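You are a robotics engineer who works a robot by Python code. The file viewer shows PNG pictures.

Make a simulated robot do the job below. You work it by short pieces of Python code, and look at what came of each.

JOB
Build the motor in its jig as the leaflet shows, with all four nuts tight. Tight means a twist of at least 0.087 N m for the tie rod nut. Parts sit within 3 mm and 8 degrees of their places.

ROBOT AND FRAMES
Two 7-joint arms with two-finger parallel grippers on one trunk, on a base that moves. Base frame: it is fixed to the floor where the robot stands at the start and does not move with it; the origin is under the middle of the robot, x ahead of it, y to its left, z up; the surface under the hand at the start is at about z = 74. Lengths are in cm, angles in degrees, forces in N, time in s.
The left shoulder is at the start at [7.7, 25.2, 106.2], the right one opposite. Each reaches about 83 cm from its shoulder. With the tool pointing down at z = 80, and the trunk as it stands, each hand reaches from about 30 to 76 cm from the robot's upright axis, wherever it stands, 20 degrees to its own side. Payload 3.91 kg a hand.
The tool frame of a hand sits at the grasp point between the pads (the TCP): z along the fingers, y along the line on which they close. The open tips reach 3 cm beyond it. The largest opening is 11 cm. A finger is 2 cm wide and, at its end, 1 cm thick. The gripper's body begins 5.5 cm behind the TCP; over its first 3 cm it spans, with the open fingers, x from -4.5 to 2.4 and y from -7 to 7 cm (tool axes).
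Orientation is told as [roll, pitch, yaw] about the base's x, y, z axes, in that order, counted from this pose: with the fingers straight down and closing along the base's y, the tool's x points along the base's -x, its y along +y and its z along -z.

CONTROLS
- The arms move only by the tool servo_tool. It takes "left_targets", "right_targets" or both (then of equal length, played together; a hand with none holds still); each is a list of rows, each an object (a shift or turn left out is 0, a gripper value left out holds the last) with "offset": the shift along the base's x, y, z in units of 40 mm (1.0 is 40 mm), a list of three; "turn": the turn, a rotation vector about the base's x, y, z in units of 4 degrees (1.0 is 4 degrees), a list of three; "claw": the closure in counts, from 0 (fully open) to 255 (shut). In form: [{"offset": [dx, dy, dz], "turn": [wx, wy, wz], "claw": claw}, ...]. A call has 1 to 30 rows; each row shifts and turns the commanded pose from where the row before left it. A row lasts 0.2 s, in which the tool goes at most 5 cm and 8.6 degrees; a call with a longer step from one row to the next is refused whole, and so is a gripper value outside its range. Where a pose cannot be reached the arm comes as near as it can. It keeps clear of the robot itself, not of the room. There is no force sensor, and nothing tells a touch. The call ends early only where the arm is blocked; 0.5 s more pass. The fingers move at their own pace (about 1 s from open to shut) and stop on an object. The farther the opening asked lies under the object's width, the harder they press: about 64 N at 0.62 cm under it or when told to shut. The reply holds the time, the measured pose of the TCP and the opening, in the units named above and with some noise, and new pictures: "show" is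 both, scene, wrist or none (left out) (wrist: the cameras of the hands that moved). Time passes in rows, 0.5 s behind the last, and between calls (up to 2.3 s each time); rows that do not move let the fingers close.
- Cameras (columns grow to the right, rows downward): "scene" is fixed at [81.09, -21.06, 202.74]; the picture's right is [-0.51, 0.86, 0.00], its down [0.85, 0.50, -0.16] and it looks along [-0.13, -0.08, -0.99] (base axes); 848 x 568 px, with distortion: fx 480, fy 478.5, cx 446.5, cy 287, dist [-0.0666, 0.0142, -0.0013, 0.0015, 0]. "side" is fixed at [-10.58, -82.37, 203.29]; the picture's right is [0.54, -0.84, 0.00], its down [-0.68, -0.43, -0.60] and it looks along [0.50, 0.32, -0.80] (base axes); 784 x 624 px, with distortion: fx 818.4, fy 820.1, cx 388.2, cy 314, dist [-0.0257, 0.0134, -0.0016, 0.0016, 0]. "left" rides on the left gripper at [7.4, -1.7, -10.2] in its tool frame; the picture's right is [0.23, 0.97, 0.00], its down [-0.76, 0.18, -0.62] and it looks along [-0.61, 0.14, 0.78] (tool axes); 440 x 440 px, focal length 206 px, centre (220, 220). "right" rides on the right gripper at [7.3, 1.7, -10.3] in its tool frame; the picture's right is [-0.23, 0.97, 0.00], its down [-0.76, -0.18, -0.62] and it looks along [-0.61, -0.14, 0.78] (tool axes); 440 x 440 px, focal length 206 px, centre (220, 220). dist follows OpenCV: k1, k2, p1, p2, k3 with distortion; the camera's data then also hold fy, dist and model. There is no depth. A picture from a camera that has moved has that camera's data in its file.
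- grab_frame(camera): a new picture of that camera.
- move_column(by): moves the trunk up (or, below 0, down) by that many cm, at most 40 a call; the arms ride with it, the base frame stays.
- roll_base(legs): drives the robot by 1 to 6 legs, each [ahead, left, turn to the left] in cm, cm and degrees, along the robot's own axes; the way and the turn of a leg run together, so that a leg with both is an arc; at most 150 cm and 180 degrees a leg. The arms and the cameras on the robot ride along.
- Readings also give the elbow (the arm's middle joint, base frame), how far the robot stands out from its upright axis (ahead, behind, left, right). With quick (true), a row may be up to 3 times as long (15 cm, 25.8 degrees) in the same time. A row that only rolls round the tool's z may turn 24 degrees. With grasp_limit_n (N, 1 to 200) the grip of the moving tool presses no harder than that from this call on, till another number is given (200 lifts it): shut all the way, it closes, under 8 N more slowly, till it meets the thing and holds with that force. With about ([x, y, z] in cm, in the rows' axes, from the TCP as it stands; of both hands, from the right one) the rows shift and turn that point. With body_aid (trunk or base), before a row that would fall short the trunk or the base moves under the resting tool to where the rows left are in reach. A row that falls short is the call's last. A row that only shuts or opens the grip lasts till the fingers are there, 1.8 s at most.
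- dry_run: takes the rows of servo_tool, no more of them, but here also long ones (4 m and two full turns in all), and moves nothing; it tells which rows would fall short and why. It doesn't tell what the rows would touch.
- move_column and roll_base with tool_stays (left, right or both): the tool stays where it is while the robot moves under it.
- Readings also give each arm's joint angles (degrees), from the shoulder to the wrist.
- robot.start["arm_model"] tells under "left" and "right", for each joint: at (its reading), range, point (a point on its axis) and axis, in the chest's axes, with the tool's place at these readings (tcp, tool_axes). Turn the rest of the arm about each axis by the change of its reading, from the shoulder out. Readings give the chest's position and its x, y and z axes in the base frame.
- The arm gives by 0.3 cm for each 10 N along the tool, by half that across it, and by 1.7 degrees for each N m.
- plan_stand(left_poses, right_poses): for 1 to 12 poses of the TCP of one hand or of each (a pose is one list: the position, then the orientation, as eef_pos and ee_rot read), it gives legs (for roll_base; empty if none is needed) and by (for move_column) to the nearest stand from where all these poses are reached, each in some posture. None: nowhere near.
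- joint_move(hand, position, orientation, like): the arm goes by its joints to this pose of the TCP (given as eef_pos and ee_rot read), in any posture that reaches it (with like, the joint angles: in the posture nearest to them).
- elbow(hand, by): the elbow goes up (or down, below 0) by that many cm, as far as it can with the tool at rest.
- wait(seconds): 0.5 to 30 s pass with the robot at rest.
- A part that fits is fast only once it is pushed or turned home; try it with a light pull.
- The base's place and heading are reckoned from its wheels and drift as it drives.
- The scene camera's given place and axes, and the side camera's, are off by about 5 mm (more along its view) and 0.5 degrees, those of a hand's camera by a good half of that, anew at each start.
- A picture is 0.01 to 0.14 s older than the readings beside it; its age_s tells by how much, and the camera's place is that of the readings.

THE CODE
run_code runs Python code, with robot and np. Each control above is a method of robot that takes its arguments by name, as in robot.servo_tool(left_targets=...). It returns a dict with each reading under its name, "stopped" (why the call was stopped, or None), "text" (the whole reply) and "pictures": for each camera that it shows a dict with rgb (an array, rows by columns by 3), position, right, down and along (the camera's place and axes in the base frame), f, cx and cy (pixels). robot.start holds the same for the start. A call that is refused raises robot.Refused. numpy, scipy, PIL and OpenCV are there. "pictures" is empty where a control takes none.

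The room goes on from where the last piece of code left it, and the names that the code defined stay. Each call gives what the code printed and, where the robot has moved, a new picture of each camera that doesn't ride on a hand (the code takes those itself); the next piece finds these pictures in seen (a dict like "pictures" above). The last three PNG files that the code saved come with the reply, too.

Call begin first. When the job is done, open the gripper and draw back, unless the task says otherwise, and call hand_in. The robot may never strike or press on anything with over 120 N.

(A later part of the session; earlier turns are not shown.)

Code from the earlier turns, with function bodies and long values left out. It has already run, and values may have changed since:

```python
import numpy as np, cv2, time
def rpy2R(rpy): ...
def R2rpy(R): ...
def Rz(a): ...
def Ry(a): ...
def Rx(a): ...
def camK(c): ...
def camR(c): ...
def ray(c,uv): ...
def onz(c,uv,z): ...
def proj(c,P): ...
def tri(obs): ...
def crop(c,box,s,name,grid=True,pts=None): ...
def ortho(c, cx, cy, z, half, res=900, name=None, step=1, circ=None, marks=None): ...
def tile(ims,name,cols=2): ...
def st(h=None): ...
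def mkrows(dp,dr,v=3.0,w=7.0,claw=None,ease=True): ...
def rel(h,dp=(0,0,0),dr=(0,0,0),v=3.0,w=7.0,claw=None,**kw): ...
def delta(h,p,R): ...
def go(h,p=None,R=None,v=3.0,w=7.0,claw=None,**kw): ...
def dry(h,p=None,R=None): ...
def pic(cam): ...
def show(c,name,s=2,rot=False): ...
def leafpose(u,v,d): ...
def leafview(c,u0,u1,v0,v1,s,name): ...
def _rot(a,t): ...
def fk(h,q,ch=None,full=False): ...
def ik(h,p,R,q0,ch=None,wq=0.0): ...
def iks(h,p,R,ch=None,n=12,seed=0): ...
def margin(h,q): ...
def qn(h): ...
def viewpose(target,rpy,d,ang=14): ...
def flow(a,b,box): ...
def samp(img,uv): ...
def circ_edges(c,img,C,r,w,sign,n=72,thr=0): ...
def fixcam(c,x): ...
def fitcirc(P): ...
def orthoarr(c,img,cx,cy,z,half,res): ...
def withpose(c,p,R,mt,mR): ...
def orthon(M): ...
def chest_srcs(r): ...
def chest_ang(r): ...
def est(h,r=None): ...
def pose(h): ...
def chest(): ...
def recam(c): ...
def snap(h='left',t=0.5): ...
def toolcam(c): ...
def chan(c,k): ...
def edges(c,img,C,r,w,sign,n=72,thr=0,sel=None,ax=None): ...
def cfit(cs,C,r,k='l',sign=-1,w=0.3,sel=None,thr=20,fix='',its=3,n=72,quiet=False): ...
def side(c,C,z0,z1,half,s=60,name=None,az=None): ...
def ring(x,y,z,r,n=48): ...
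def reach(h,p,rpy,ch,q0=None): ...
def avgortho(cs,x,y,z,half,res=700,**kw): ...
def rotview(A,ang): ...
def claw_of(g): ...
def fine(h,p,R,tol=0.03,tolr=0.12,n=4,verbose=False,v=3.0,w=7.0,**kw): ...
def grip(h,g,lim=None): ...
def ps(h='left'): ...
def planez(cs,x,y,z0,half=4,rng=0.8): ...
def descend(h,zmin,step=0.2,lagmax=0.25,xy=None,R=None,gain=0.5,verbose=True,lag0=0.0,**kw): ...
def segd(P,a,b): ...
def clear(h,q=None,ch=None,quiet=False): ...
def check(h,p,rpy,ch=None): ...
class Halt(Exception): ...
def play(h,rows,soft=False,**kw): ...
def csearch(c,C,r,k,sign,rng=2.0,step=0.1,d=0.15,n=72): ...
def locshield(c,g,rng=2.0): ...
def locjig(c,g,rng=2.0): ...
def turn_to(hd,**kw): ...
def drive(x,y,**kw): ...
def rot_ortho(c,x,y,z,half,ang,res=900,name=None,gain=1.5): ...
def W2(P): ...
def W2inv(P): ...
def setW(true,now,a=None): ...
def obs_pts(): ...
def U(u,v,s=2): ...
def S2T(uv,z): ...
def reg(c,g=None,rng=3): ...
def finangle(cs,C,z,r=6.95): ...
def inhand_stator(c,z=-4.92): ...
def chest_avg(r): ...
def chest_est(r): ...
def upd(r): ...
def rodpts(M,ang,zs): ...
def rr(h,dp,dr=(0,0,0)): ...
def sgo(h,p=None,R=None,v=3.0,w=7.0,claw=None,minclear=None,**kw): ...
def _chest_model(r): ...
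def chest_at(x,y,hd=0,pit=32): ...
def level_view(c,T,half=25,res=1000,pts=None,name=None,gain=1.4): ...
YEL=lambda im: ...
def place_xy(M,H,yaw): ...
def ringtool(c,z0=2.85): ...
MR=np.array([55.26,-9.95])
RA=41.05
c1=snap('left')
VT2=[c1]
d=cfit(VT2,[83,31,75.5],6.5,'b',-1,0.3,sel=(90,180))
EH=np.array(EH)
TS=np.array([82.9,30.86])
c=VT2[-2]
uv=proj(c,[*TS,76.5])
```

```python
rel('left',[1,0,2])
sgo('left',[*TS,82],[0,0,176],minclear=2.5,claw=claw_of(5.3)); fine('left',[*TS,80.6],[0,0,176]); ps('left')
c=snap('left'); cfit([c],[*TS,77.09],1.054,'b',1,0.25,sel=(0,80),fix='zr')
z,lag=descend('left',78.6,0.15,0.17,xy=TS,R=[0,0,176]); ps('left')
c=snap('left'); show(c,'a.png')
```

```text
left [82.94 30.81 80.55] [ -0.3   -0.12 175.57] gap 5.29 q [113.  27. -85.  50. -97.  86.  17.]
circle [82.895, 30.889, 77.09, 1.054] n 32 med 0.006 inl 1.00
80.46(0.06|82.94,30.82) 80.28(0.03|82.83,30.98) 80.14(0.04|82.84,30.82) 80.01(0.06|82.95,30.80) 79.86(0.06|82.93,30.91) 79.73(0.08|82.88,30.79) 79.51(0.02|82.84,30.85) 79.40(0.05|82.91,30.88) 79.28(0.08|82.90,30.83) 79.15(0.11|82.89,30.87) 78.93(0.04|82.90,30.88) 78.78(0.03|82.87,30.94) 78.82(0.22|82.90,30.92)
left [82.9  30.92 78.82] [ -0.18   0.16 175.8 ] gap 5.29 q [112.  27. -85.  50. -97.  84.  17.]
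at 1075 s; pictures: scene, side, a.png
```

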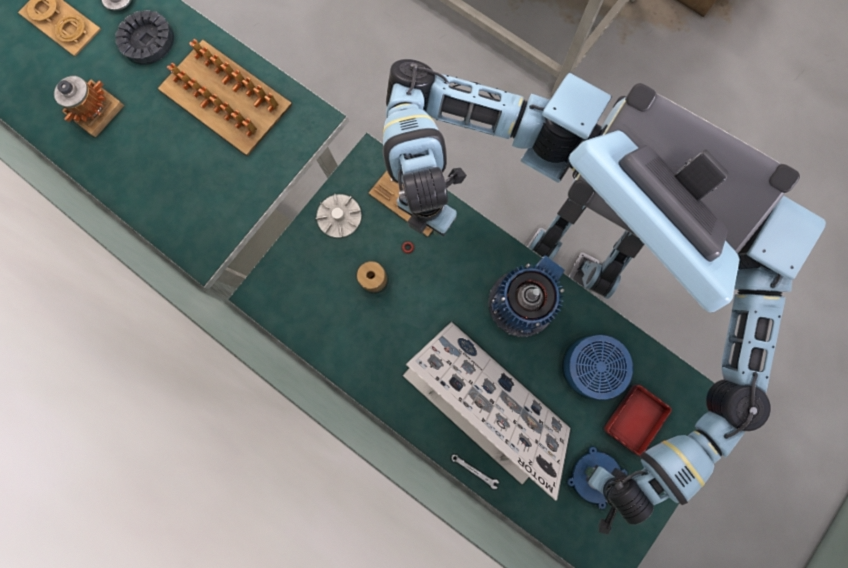

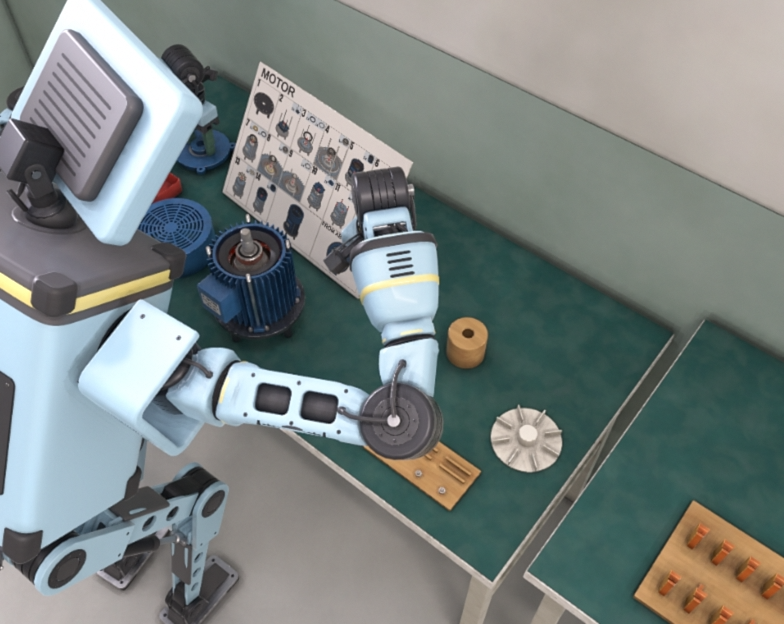

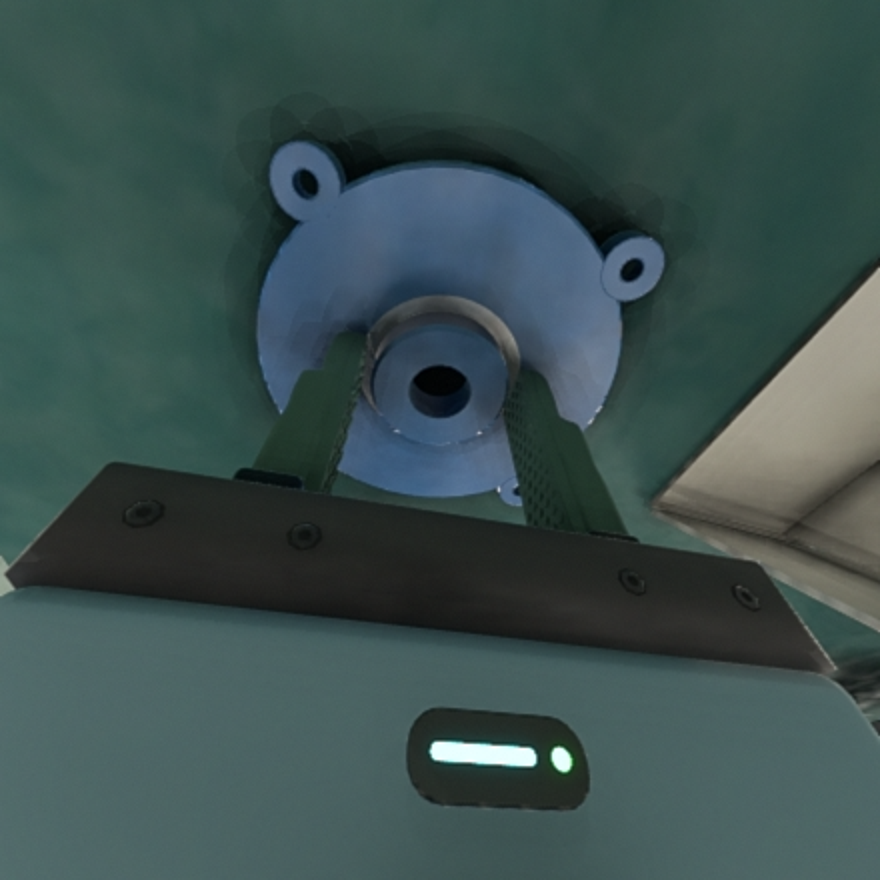

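```python
rel('left',[0,0,0.35]); fine('left',[*TS,78.92],[0,0,176],tol=0.04,n=2); ps('left')
print(grip('left',0,50)); ps('left')
c0=snap('left',0)
rel('left',[0,0,3],v=0.8); c1=snap('left'); ps('left')
def shield_in_hand(c,quiet=True):
    t=toolcam(c); out={}
    out['hole']=cfit([t],[0,0,1.83],1.054,'b',1,0.25,sel=(0,80),fix='zr',quiet=quiet)[:3]
    E=[]
    for a_ in (45,-45):
        E.append(cfit([t],[7*np.cos(np.radians(a_)),7*np.sin(np.radians(a_)),3.06],0.33,'b',1,0.22,thr=15,fix='z',quiet=quiet))
    out['ears']=np.array(E); d_=E[0][:2]-E[1][:2]; out['dist']=np.linalg.norm(d_); out['ang']=np.degrees(np.arctan2(-d_[0],d_[1]))
    out['disc']=cfit([t],[0,0,3.15],6.43,'b',-1,0.3,sel=(90,180),fix='zr',quiet=quiet)[:3]
    return out
np.set_printoptions(precision=3)
for c in (c0,c1): print(shield_in_hand(c))
show(c1,'a.png')
```

```text
left [82.92 30.82 78.93] [ -0.07   0.07 175.72] gap 5.28 q [112.  27. -85.  49. -97.  84.  17.]
4.47
left [82.92 30.82 78.94] [ -0.07   0.07 176.22] gap 4.47 q [112.  27. -85.  49. -97.  84.  17.]
left [83.   30.92 81.95] [ -0.1    0.04 176.26] gap 4.47 q [114.  28. -85.  51. -96.  87.  18.]
{'hole': array([-0.033, -0.003,  1.83 ]), 'ears': array([[ 4.921,  4.979,  3.06 ,  0.342],
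       [ 4.919, -4.96 ,  3.06 ,  0.351]]), 'dist': np.float64(9.939134596226038), 'ang': np.float64(-0.0129061405785337), 'disc': array([-0.094, -0.002,  3.15 ])}
{'hole': array([-0.021, -0.004,  1.83 ]), 'ears': array([[ 4.92 ,  4.976,  3.06 ,  0.348],
       [ 4.922, -4.955,  3.06 ,  0.355]]), 'dist': np.float64(9.931127405130553), 'ang': np.float64(0.011427384846945129), 'disc': array([-0.114, -0.005,  3.15 ])}
at 1079 s; pictures: scene, side, a.png
```

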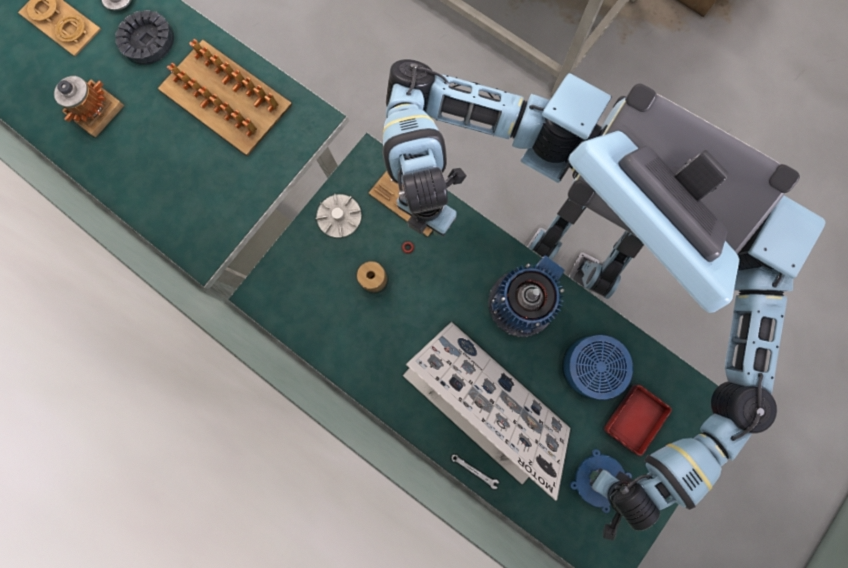

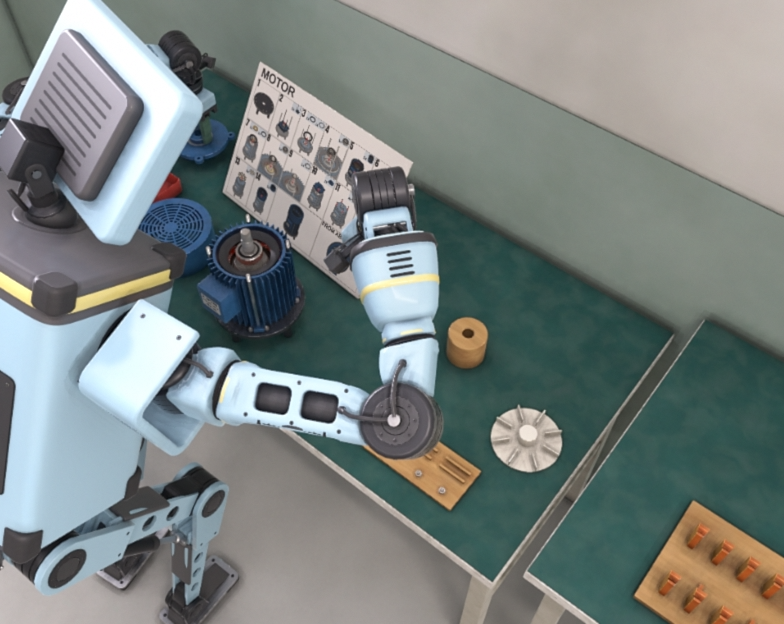

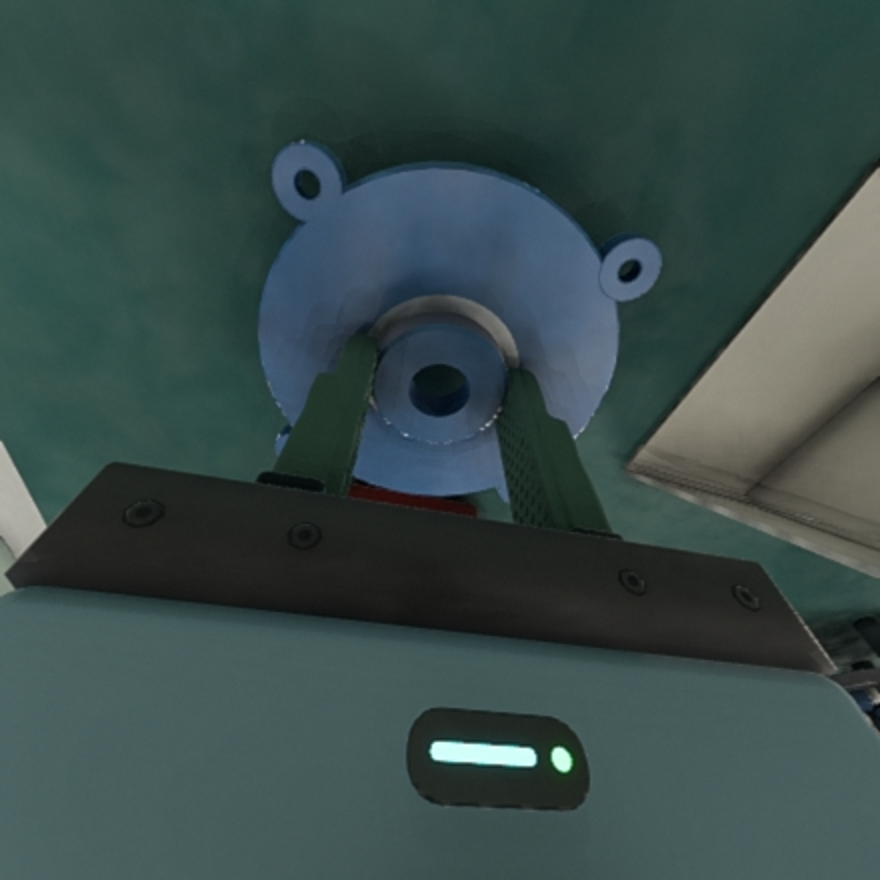

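```python
HS=np.array([-0.025,0.0]); YS=RA+135.0
sgo('left',[79,33,94],[0,0,176],v=2.5,minclear=2.5)
sgo('left',[60,22,104.5],[0,0,176],v=2.5,minclear=3)
sgo('left',[56,0,105],[0,0,YS],v=2.5,minclear=3)
sgo('right',[57,-30,100],[35,0,0],minclear=3,claw=claw_of(11))
sgo('right',[58,-25,95],[75,0,0],minclear=3); ps('right')
cr=snap('right'); show(cr,'a.png'); ps('left')
```

```text
right [ 58.053 -25.029  95.054] [75.437 -0.258 -0.267] gap 10.96 q [104.  86. -82. 116. 162. -56.  -1.]
left [ 56.031   0.182 104.992] [ -0.286  -0.035 176.19 ] gap 4.47 q [144.  12. -83. 101. -66.  97.  87.]
at 1090 s; pictures: scene, side, a.png
```

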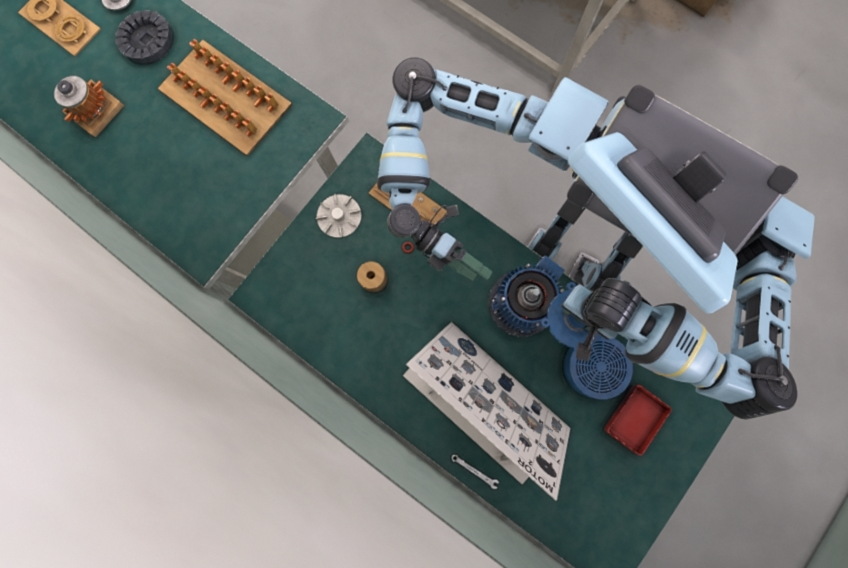

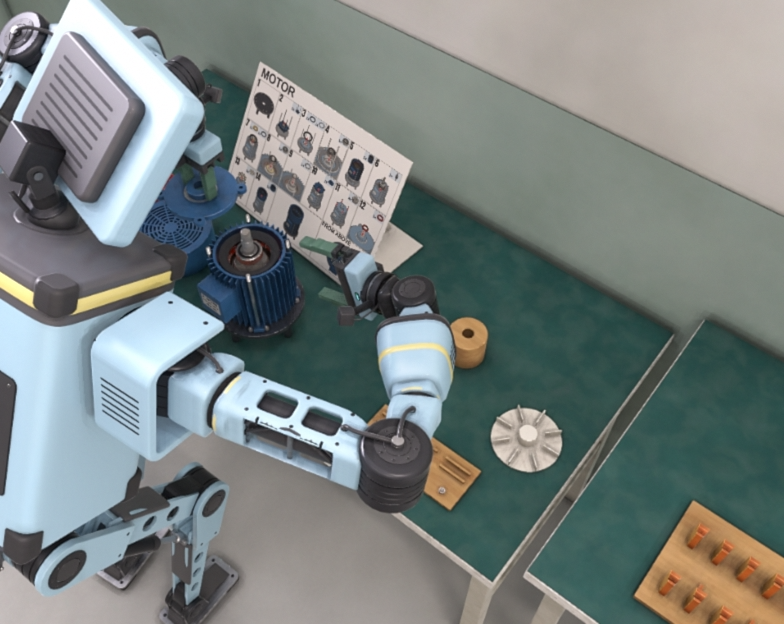

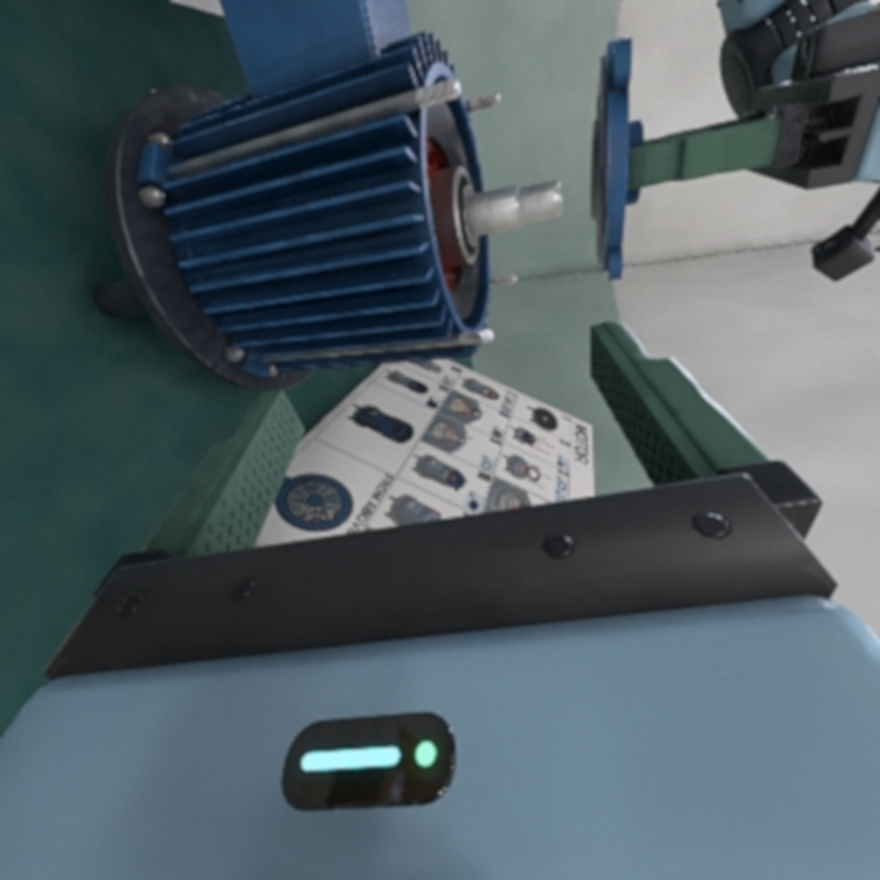

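```python
rel('right',[0,1,-2.8]); ps('right')
xy=place_xy(MR,HS,YS); print(xy)
sgo('left',[*xy,104.6],[0,0,YS],v=2); fine('left',[*xy,104.4],[0,0,YS]); ps('left')
c1=snap('left'); print(shield_in_hand(c1))
z,lag=descend('left',100.0,0.35,0.22,xy=xy,R=[0,0,YS]); ps('left')
c2=snap('left'); cr=snap('right',0)
I,v=level_view(cr,[*MR,96],half=28,res=1200,name='a.png',pts=rodpts(MR,RA,[95.25]))
show(c2,'b.png')
```

```text
right [ 57.983 -24.018  92.29 ] [75.452 -0.194 -0.096] gap 10.96 q [103.  84. -87. 116. 163. -53.  -6.]
[55.285 -9.952]
left [ 55.229 -10.007 104.338] [ -0.407  -0.051 175.545] gap 4.47 q [144.  -6. -84.  86. -68.  95.  88.]
{'hole': array([-0.01 , -0.008,  1.83 ]), 'ears': array([[ 4.919,  4.971,  3.06 ,  0.358],
       [ 4.924, -4.949,  3.06 ,  0.359]]), 'dist': np.float64(9.920003562142231), 'ang': np.float64(0.026819033256482962), 'disc': array([-0.235,  0.076,  3.15 ])}
104.00(0.01|55.28,-9.97) 103.63(-0.01|55.30,-9.98) 103.26(-0.03|55.25,-9.91) 102.92(-0.02|55.21,-10.07) 102.56(-0.03|55.32,-9.91) 102.24(0.01|55.25,-10.02) 101.88(-0.01|55.35,-9.97) 101.55(0.01|55.28,-9.88) 101.20(0.01|55.31,-9.92) 100.72(-0.12|55.39,-10.03) 100.40(-0.09|55.31,-9.90) 100.18(0.04|55.22,-9.97) 99.95(-0.05|55.30,-9.95)
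left [55.298 -9.953 99.946] [ -0.028   0.04  176.194] gap 4.47 q [141.  -5. -87.  90. -71.  91.  90.]
at 1103 s; pictures: scene, side, a.png, b.png
```

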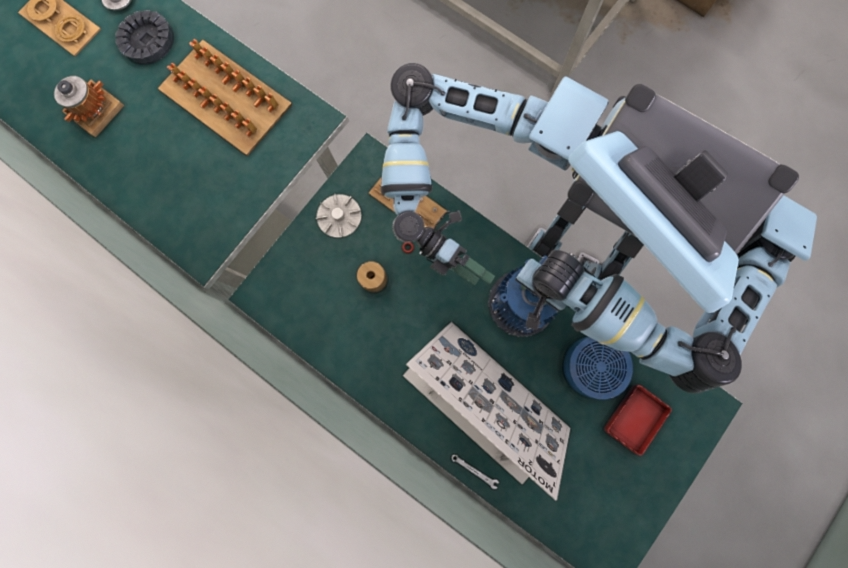

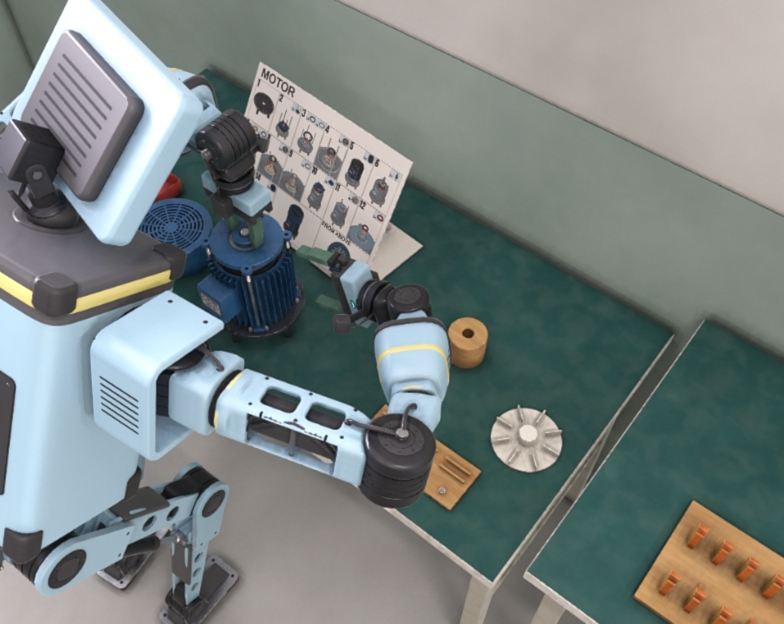

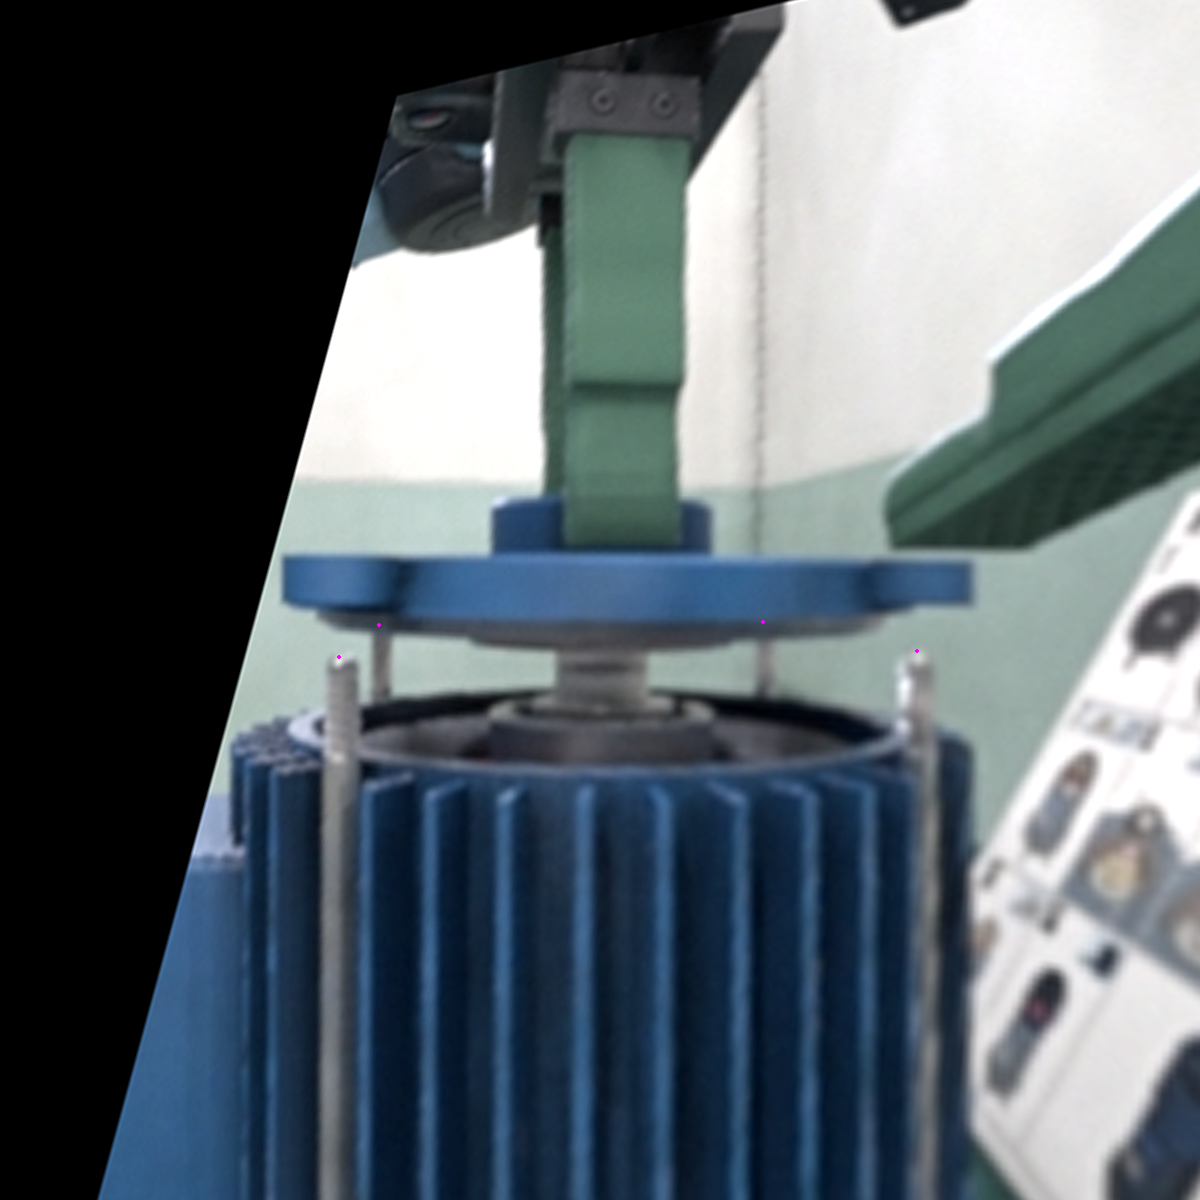

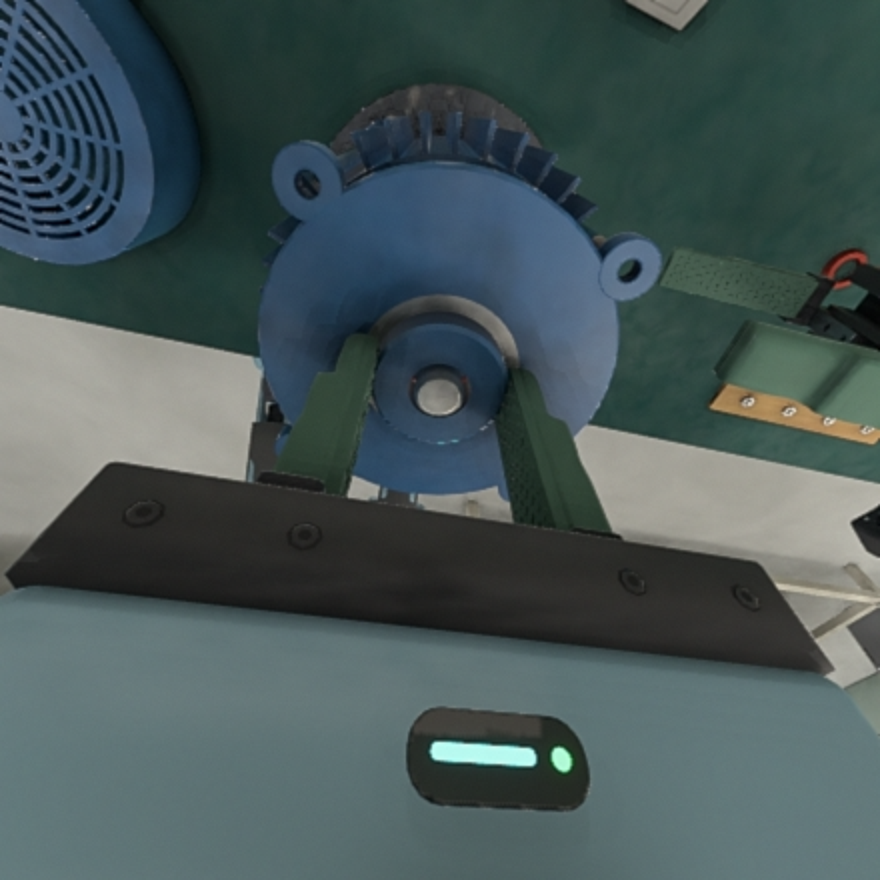

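```python
z,lag=descend('left',99.3,0.2,0.2,xy=xy,R=[0,0,YS]); 
fine('left',[*xy,99.3],[0,0,YS],tol=0.03,tolr=0.12,n=3); ps('left')
z,lag=descend('left',98.4,0.1,0.3,xy=xy,R=[0,0,YS]); ps('left')
c2=snap('left'); cr=snap('right',0); print(shield_in_hand(c2))
I,v=level_view(cr,[*MR,95],half=22,res=1100,name='a.png',pts=rodpts(MR,RA,[95.25]))
crop(c2,(110,50,350,260),4,'b.png')
```

```text
99.83(0.04|55.29,-9.95) 99.55(-0.04|55.22,-9.91) 99.39(-0.01|55.25,-9.89) 99.40(0.10|55.28,-9.92)
left [55.312 -9.953 99.23 ] [ -0.224  -0.161 176.206] gap 4.47 q [140.  -5. -88.  90. -72.  91.  90.]
99.24(0.11|55.31,-9.95) 99.11(0.08|55.26,-9.97) 98.97(0.04|55.27,-9.93) 98.99(0.16|55.33,-9.84) 98.82(0.09|55.20,-9.97) 98.75(0.12|55.31,-9.94) 98.56(0.03|55.30,-9.93) 98.52(0.09|55.39,-9.91) 98.49(0.09|55.27,-9.99)
left [55.273 -9.987 98.489] [  0.175  -0.048 176.291] gap 4.47 q [140.  -5. -88.  91. -72.  90.  90.]
{'hole': array([-0.024, -0.028,  1.83 ]), 'ears': array([[ 4.927,  4.945,  3.06 ,  0.372],
       [ 4.917, -4.959,  3.06 ,  0.35 ]]), 'dist': np.float64(9.903846616888462), 'ang': np.float64(-0.05354628411041193), 'disc': array([-0.267,  0.035,  3.15 ])}
at 1112 s; pictures: scene, side, a.png, b.png
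```

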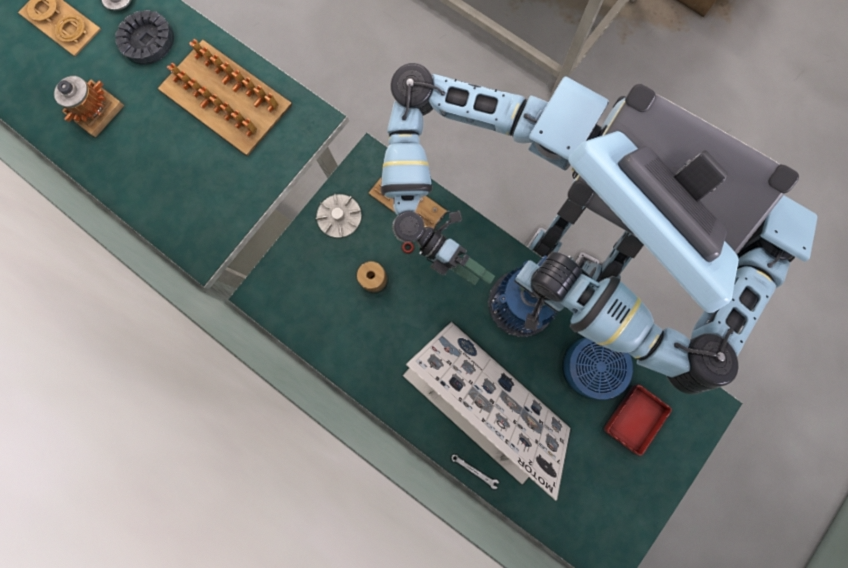

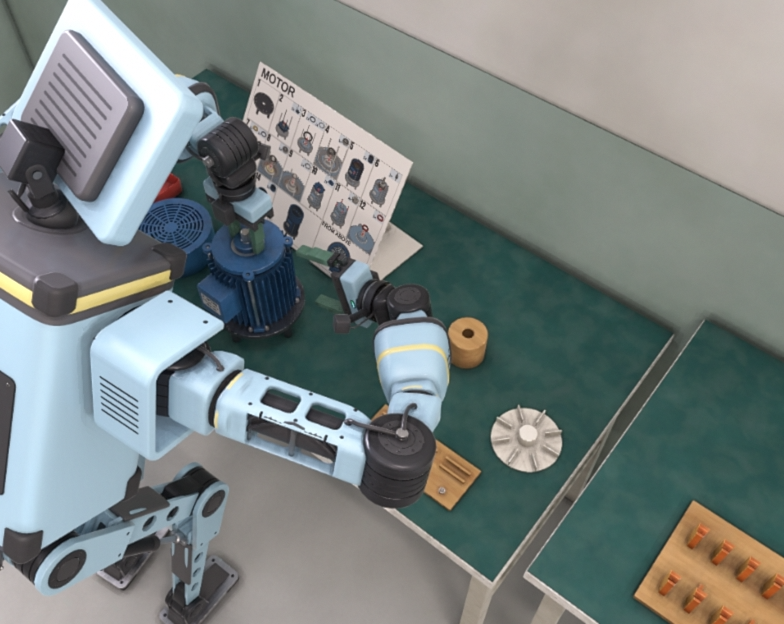

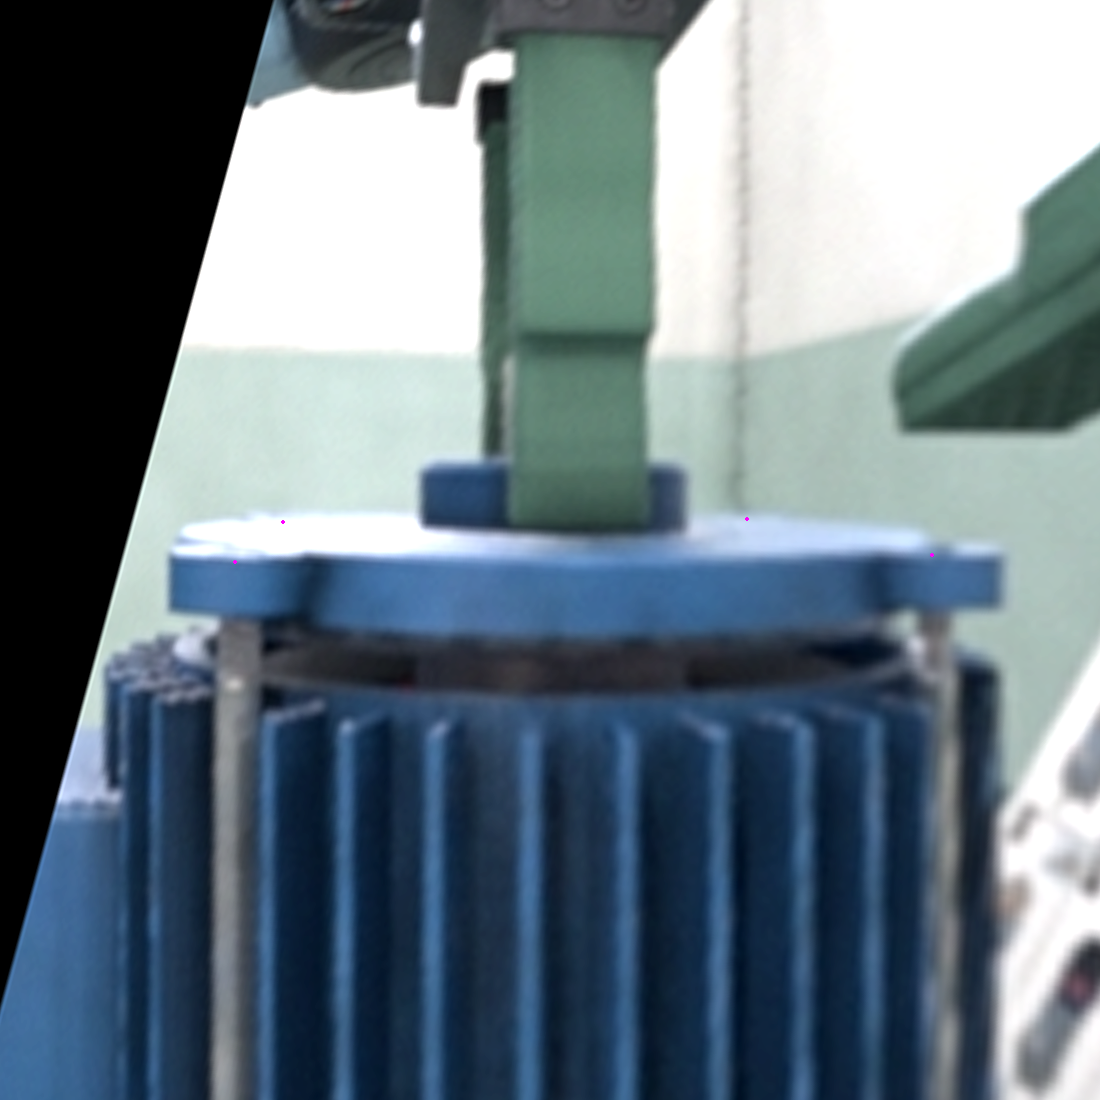

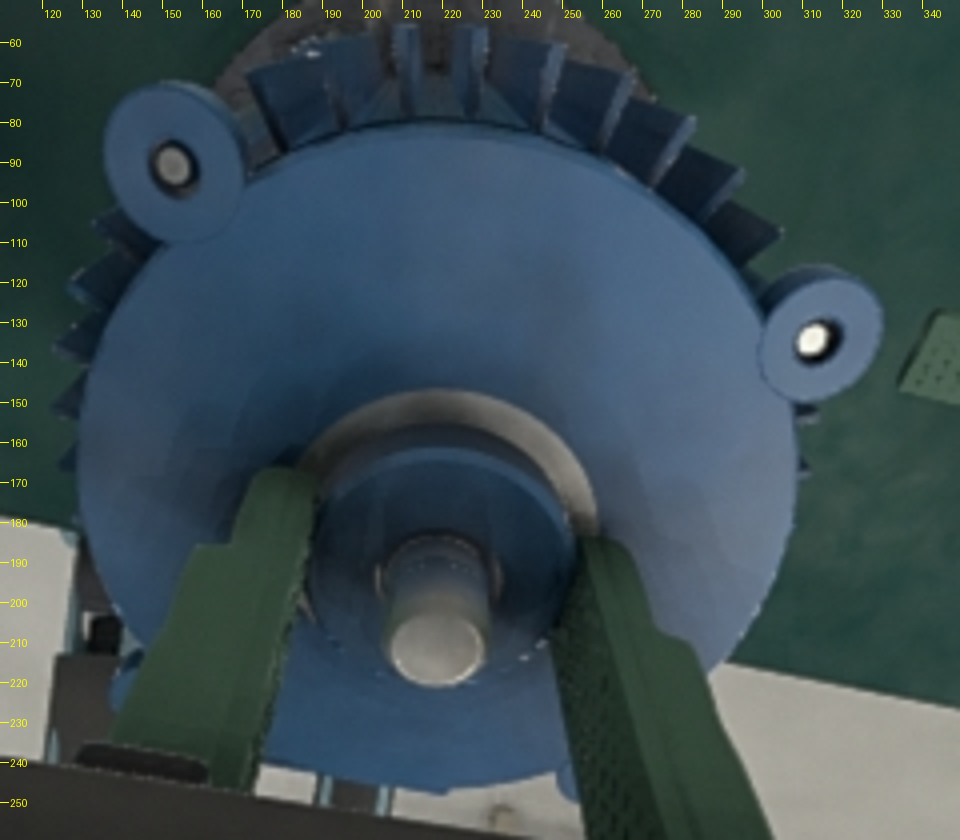

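```python
z,lag=descend('left',96.5,0.12,0.62,xy=xy,R=[0,0,YS],lag0=0.08); ps('left')
c2=snap('left'); cr=snap('right',0); print(shield_in_hand(c2))
I,v=level_view(cr,[*MR,95],half=22,res=1100,name='a.png',pts=rodpts(MR,RA,[95.25]))
crop(c2,(110,50,350,260),4,'b.png')
```

```text
98.41(0.12|55.36,-9.93) 98.24(0.07|55.29,-9.89) 98.13(0.08|55.32,-9.90) 98.04(0.11|55.26,-9.99) 97.84(0.04|55.18,-10.01) 97.75(0.06|55.30,-9.97) 97.66(0.09|55.24,-9.97) 97.68(0.23|55.29,-9.95) 97.62(0.29|55.31,-9.92) 97.65(0.44|55.36,-9.93) 97.66(0.57|55.36,-9.93) 97.67(0.70|55.36,-9.93)
left [55.363 -9.927 97.671] [ -0.038   0.076 176.137] gap 4.47 q [139.  -5. -89.  91. -73.  89.  90.]
{'hole': array([0.067, 0.067, 1.83 ]), 'ears': array([[ 4.895,  5.   ,  3.06 ,  0.415],
       [ 4.901, -4.959,  3.06 ,  0.414]]), 'dist': np.float64(9.959506920475429), 'ang': np.float64(0.038354127390410137), 'disc': array([-0.077,  0.025,  3.15 ])}
at 1117 s; pictures: scene, side, a.png, b.png
```

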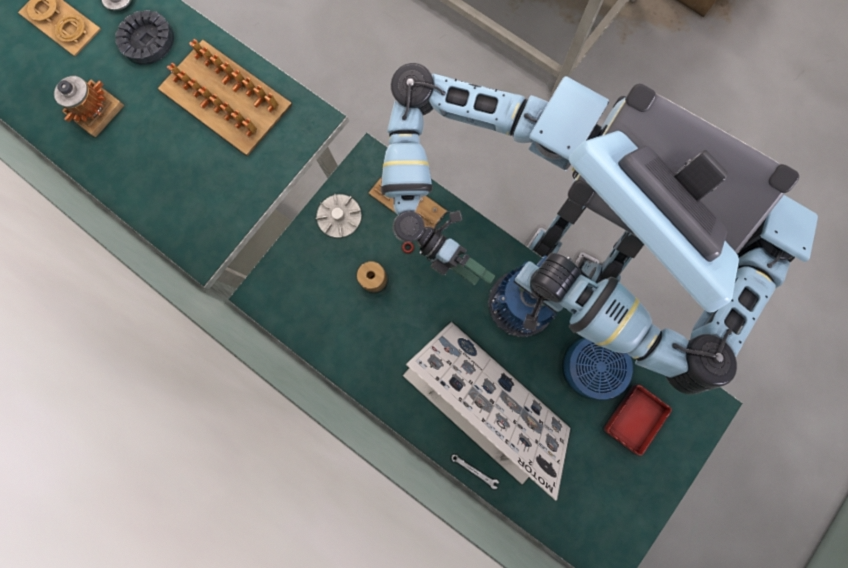

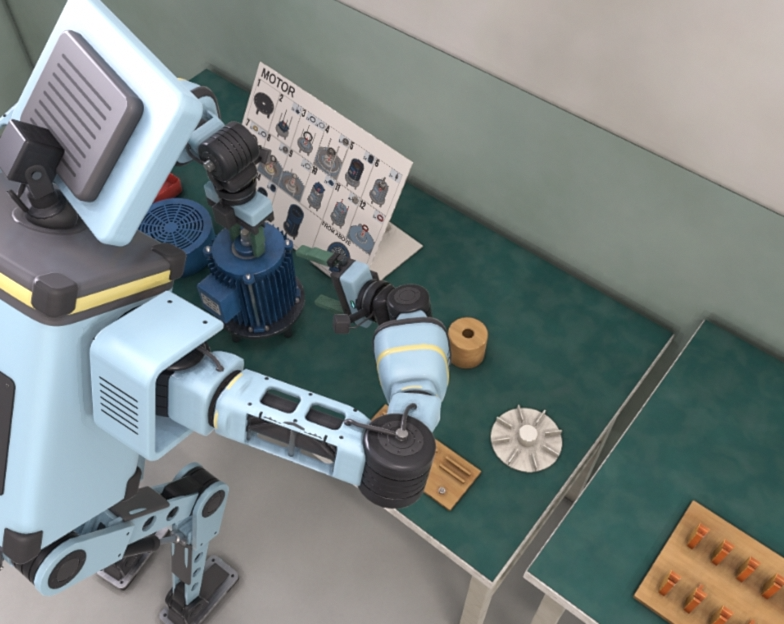

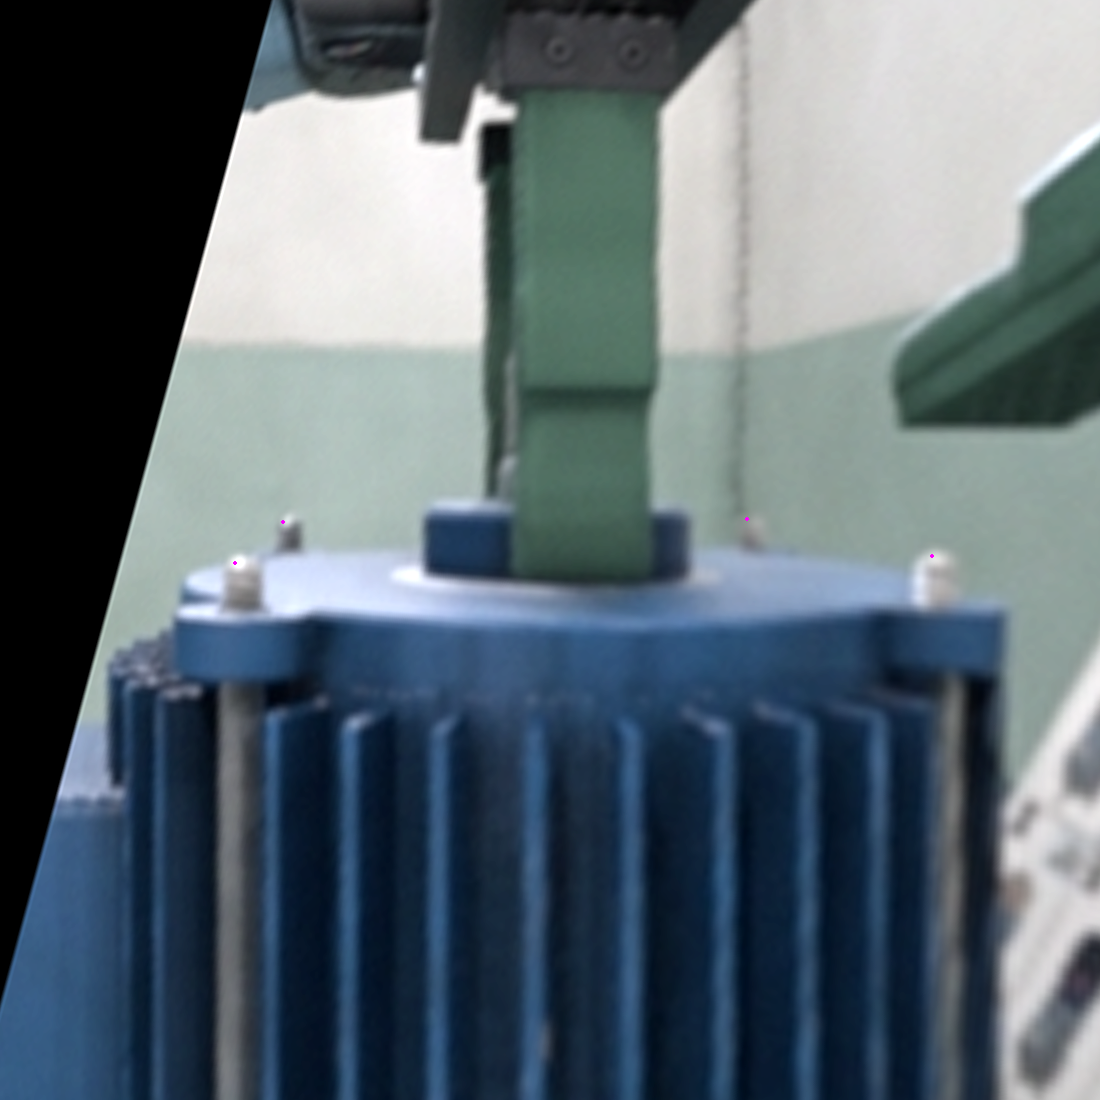

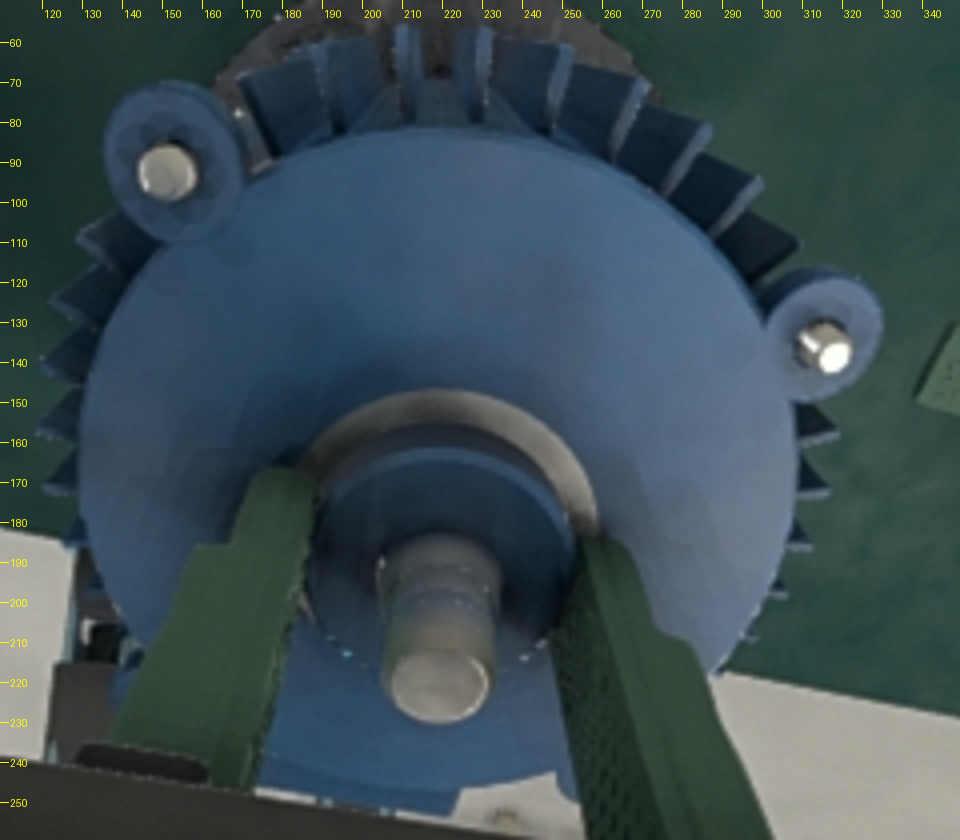

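```python
rel('left',[0,0,0.62]); print(grip('left',6.5)); rel('left',[0,0,6.5],v=1.5); ps('left')
c1=snap('left'); cr=snap('right',0)
sgo('left',[*(MR+[0,2]),104],[0,0,86]); c2=snap('left')
sgo('left',[*(MR+[2,0]),104],[0,0,-4]); c3=snap('left')
VS2=[c1,c2,c3]
d=cfit(VS2,[*MR,94.55],6.43,'b',-1,0.3,sel=(0,60))
h=cfit(VS2,[*MR,95.8],2.25,'b',-1,0.25,sel=(100,180))
I,v=level_view(cr,[*MR,95],half=22,res=1100,name='a.png',pts=rodpts(MR,RA,[95.25]),gain=1.2)
ims=[]
for k in range(4):
    P=rodpts(MR,RA,[95.25])[k]; P[:2]=MR+(P[:2]-MR)*7.0/6.95
    for c in VS2: ims.append(ortho(c,P[0],P[1],95.25,1.2,300,step=0.5,marks=[P[:2]]))
tile(ims,'b.png',3)
```

```text
6.49
left [ 55.271  -9.896 104.079] [  0.165  -0.152 176.03 ] gap 6.49 q [144.  -5. -84.  87. -68.  95.  88.]
circle [55.285, -9.959, 94.224, 6.468] n 71 med 0.023 inl 0.76
circle [55.284, -9.954, 94.52, 2.948] n 89 med 0.018 inl 0.88
at 1128 s; pictures: scene, side, a.png, b.png
```

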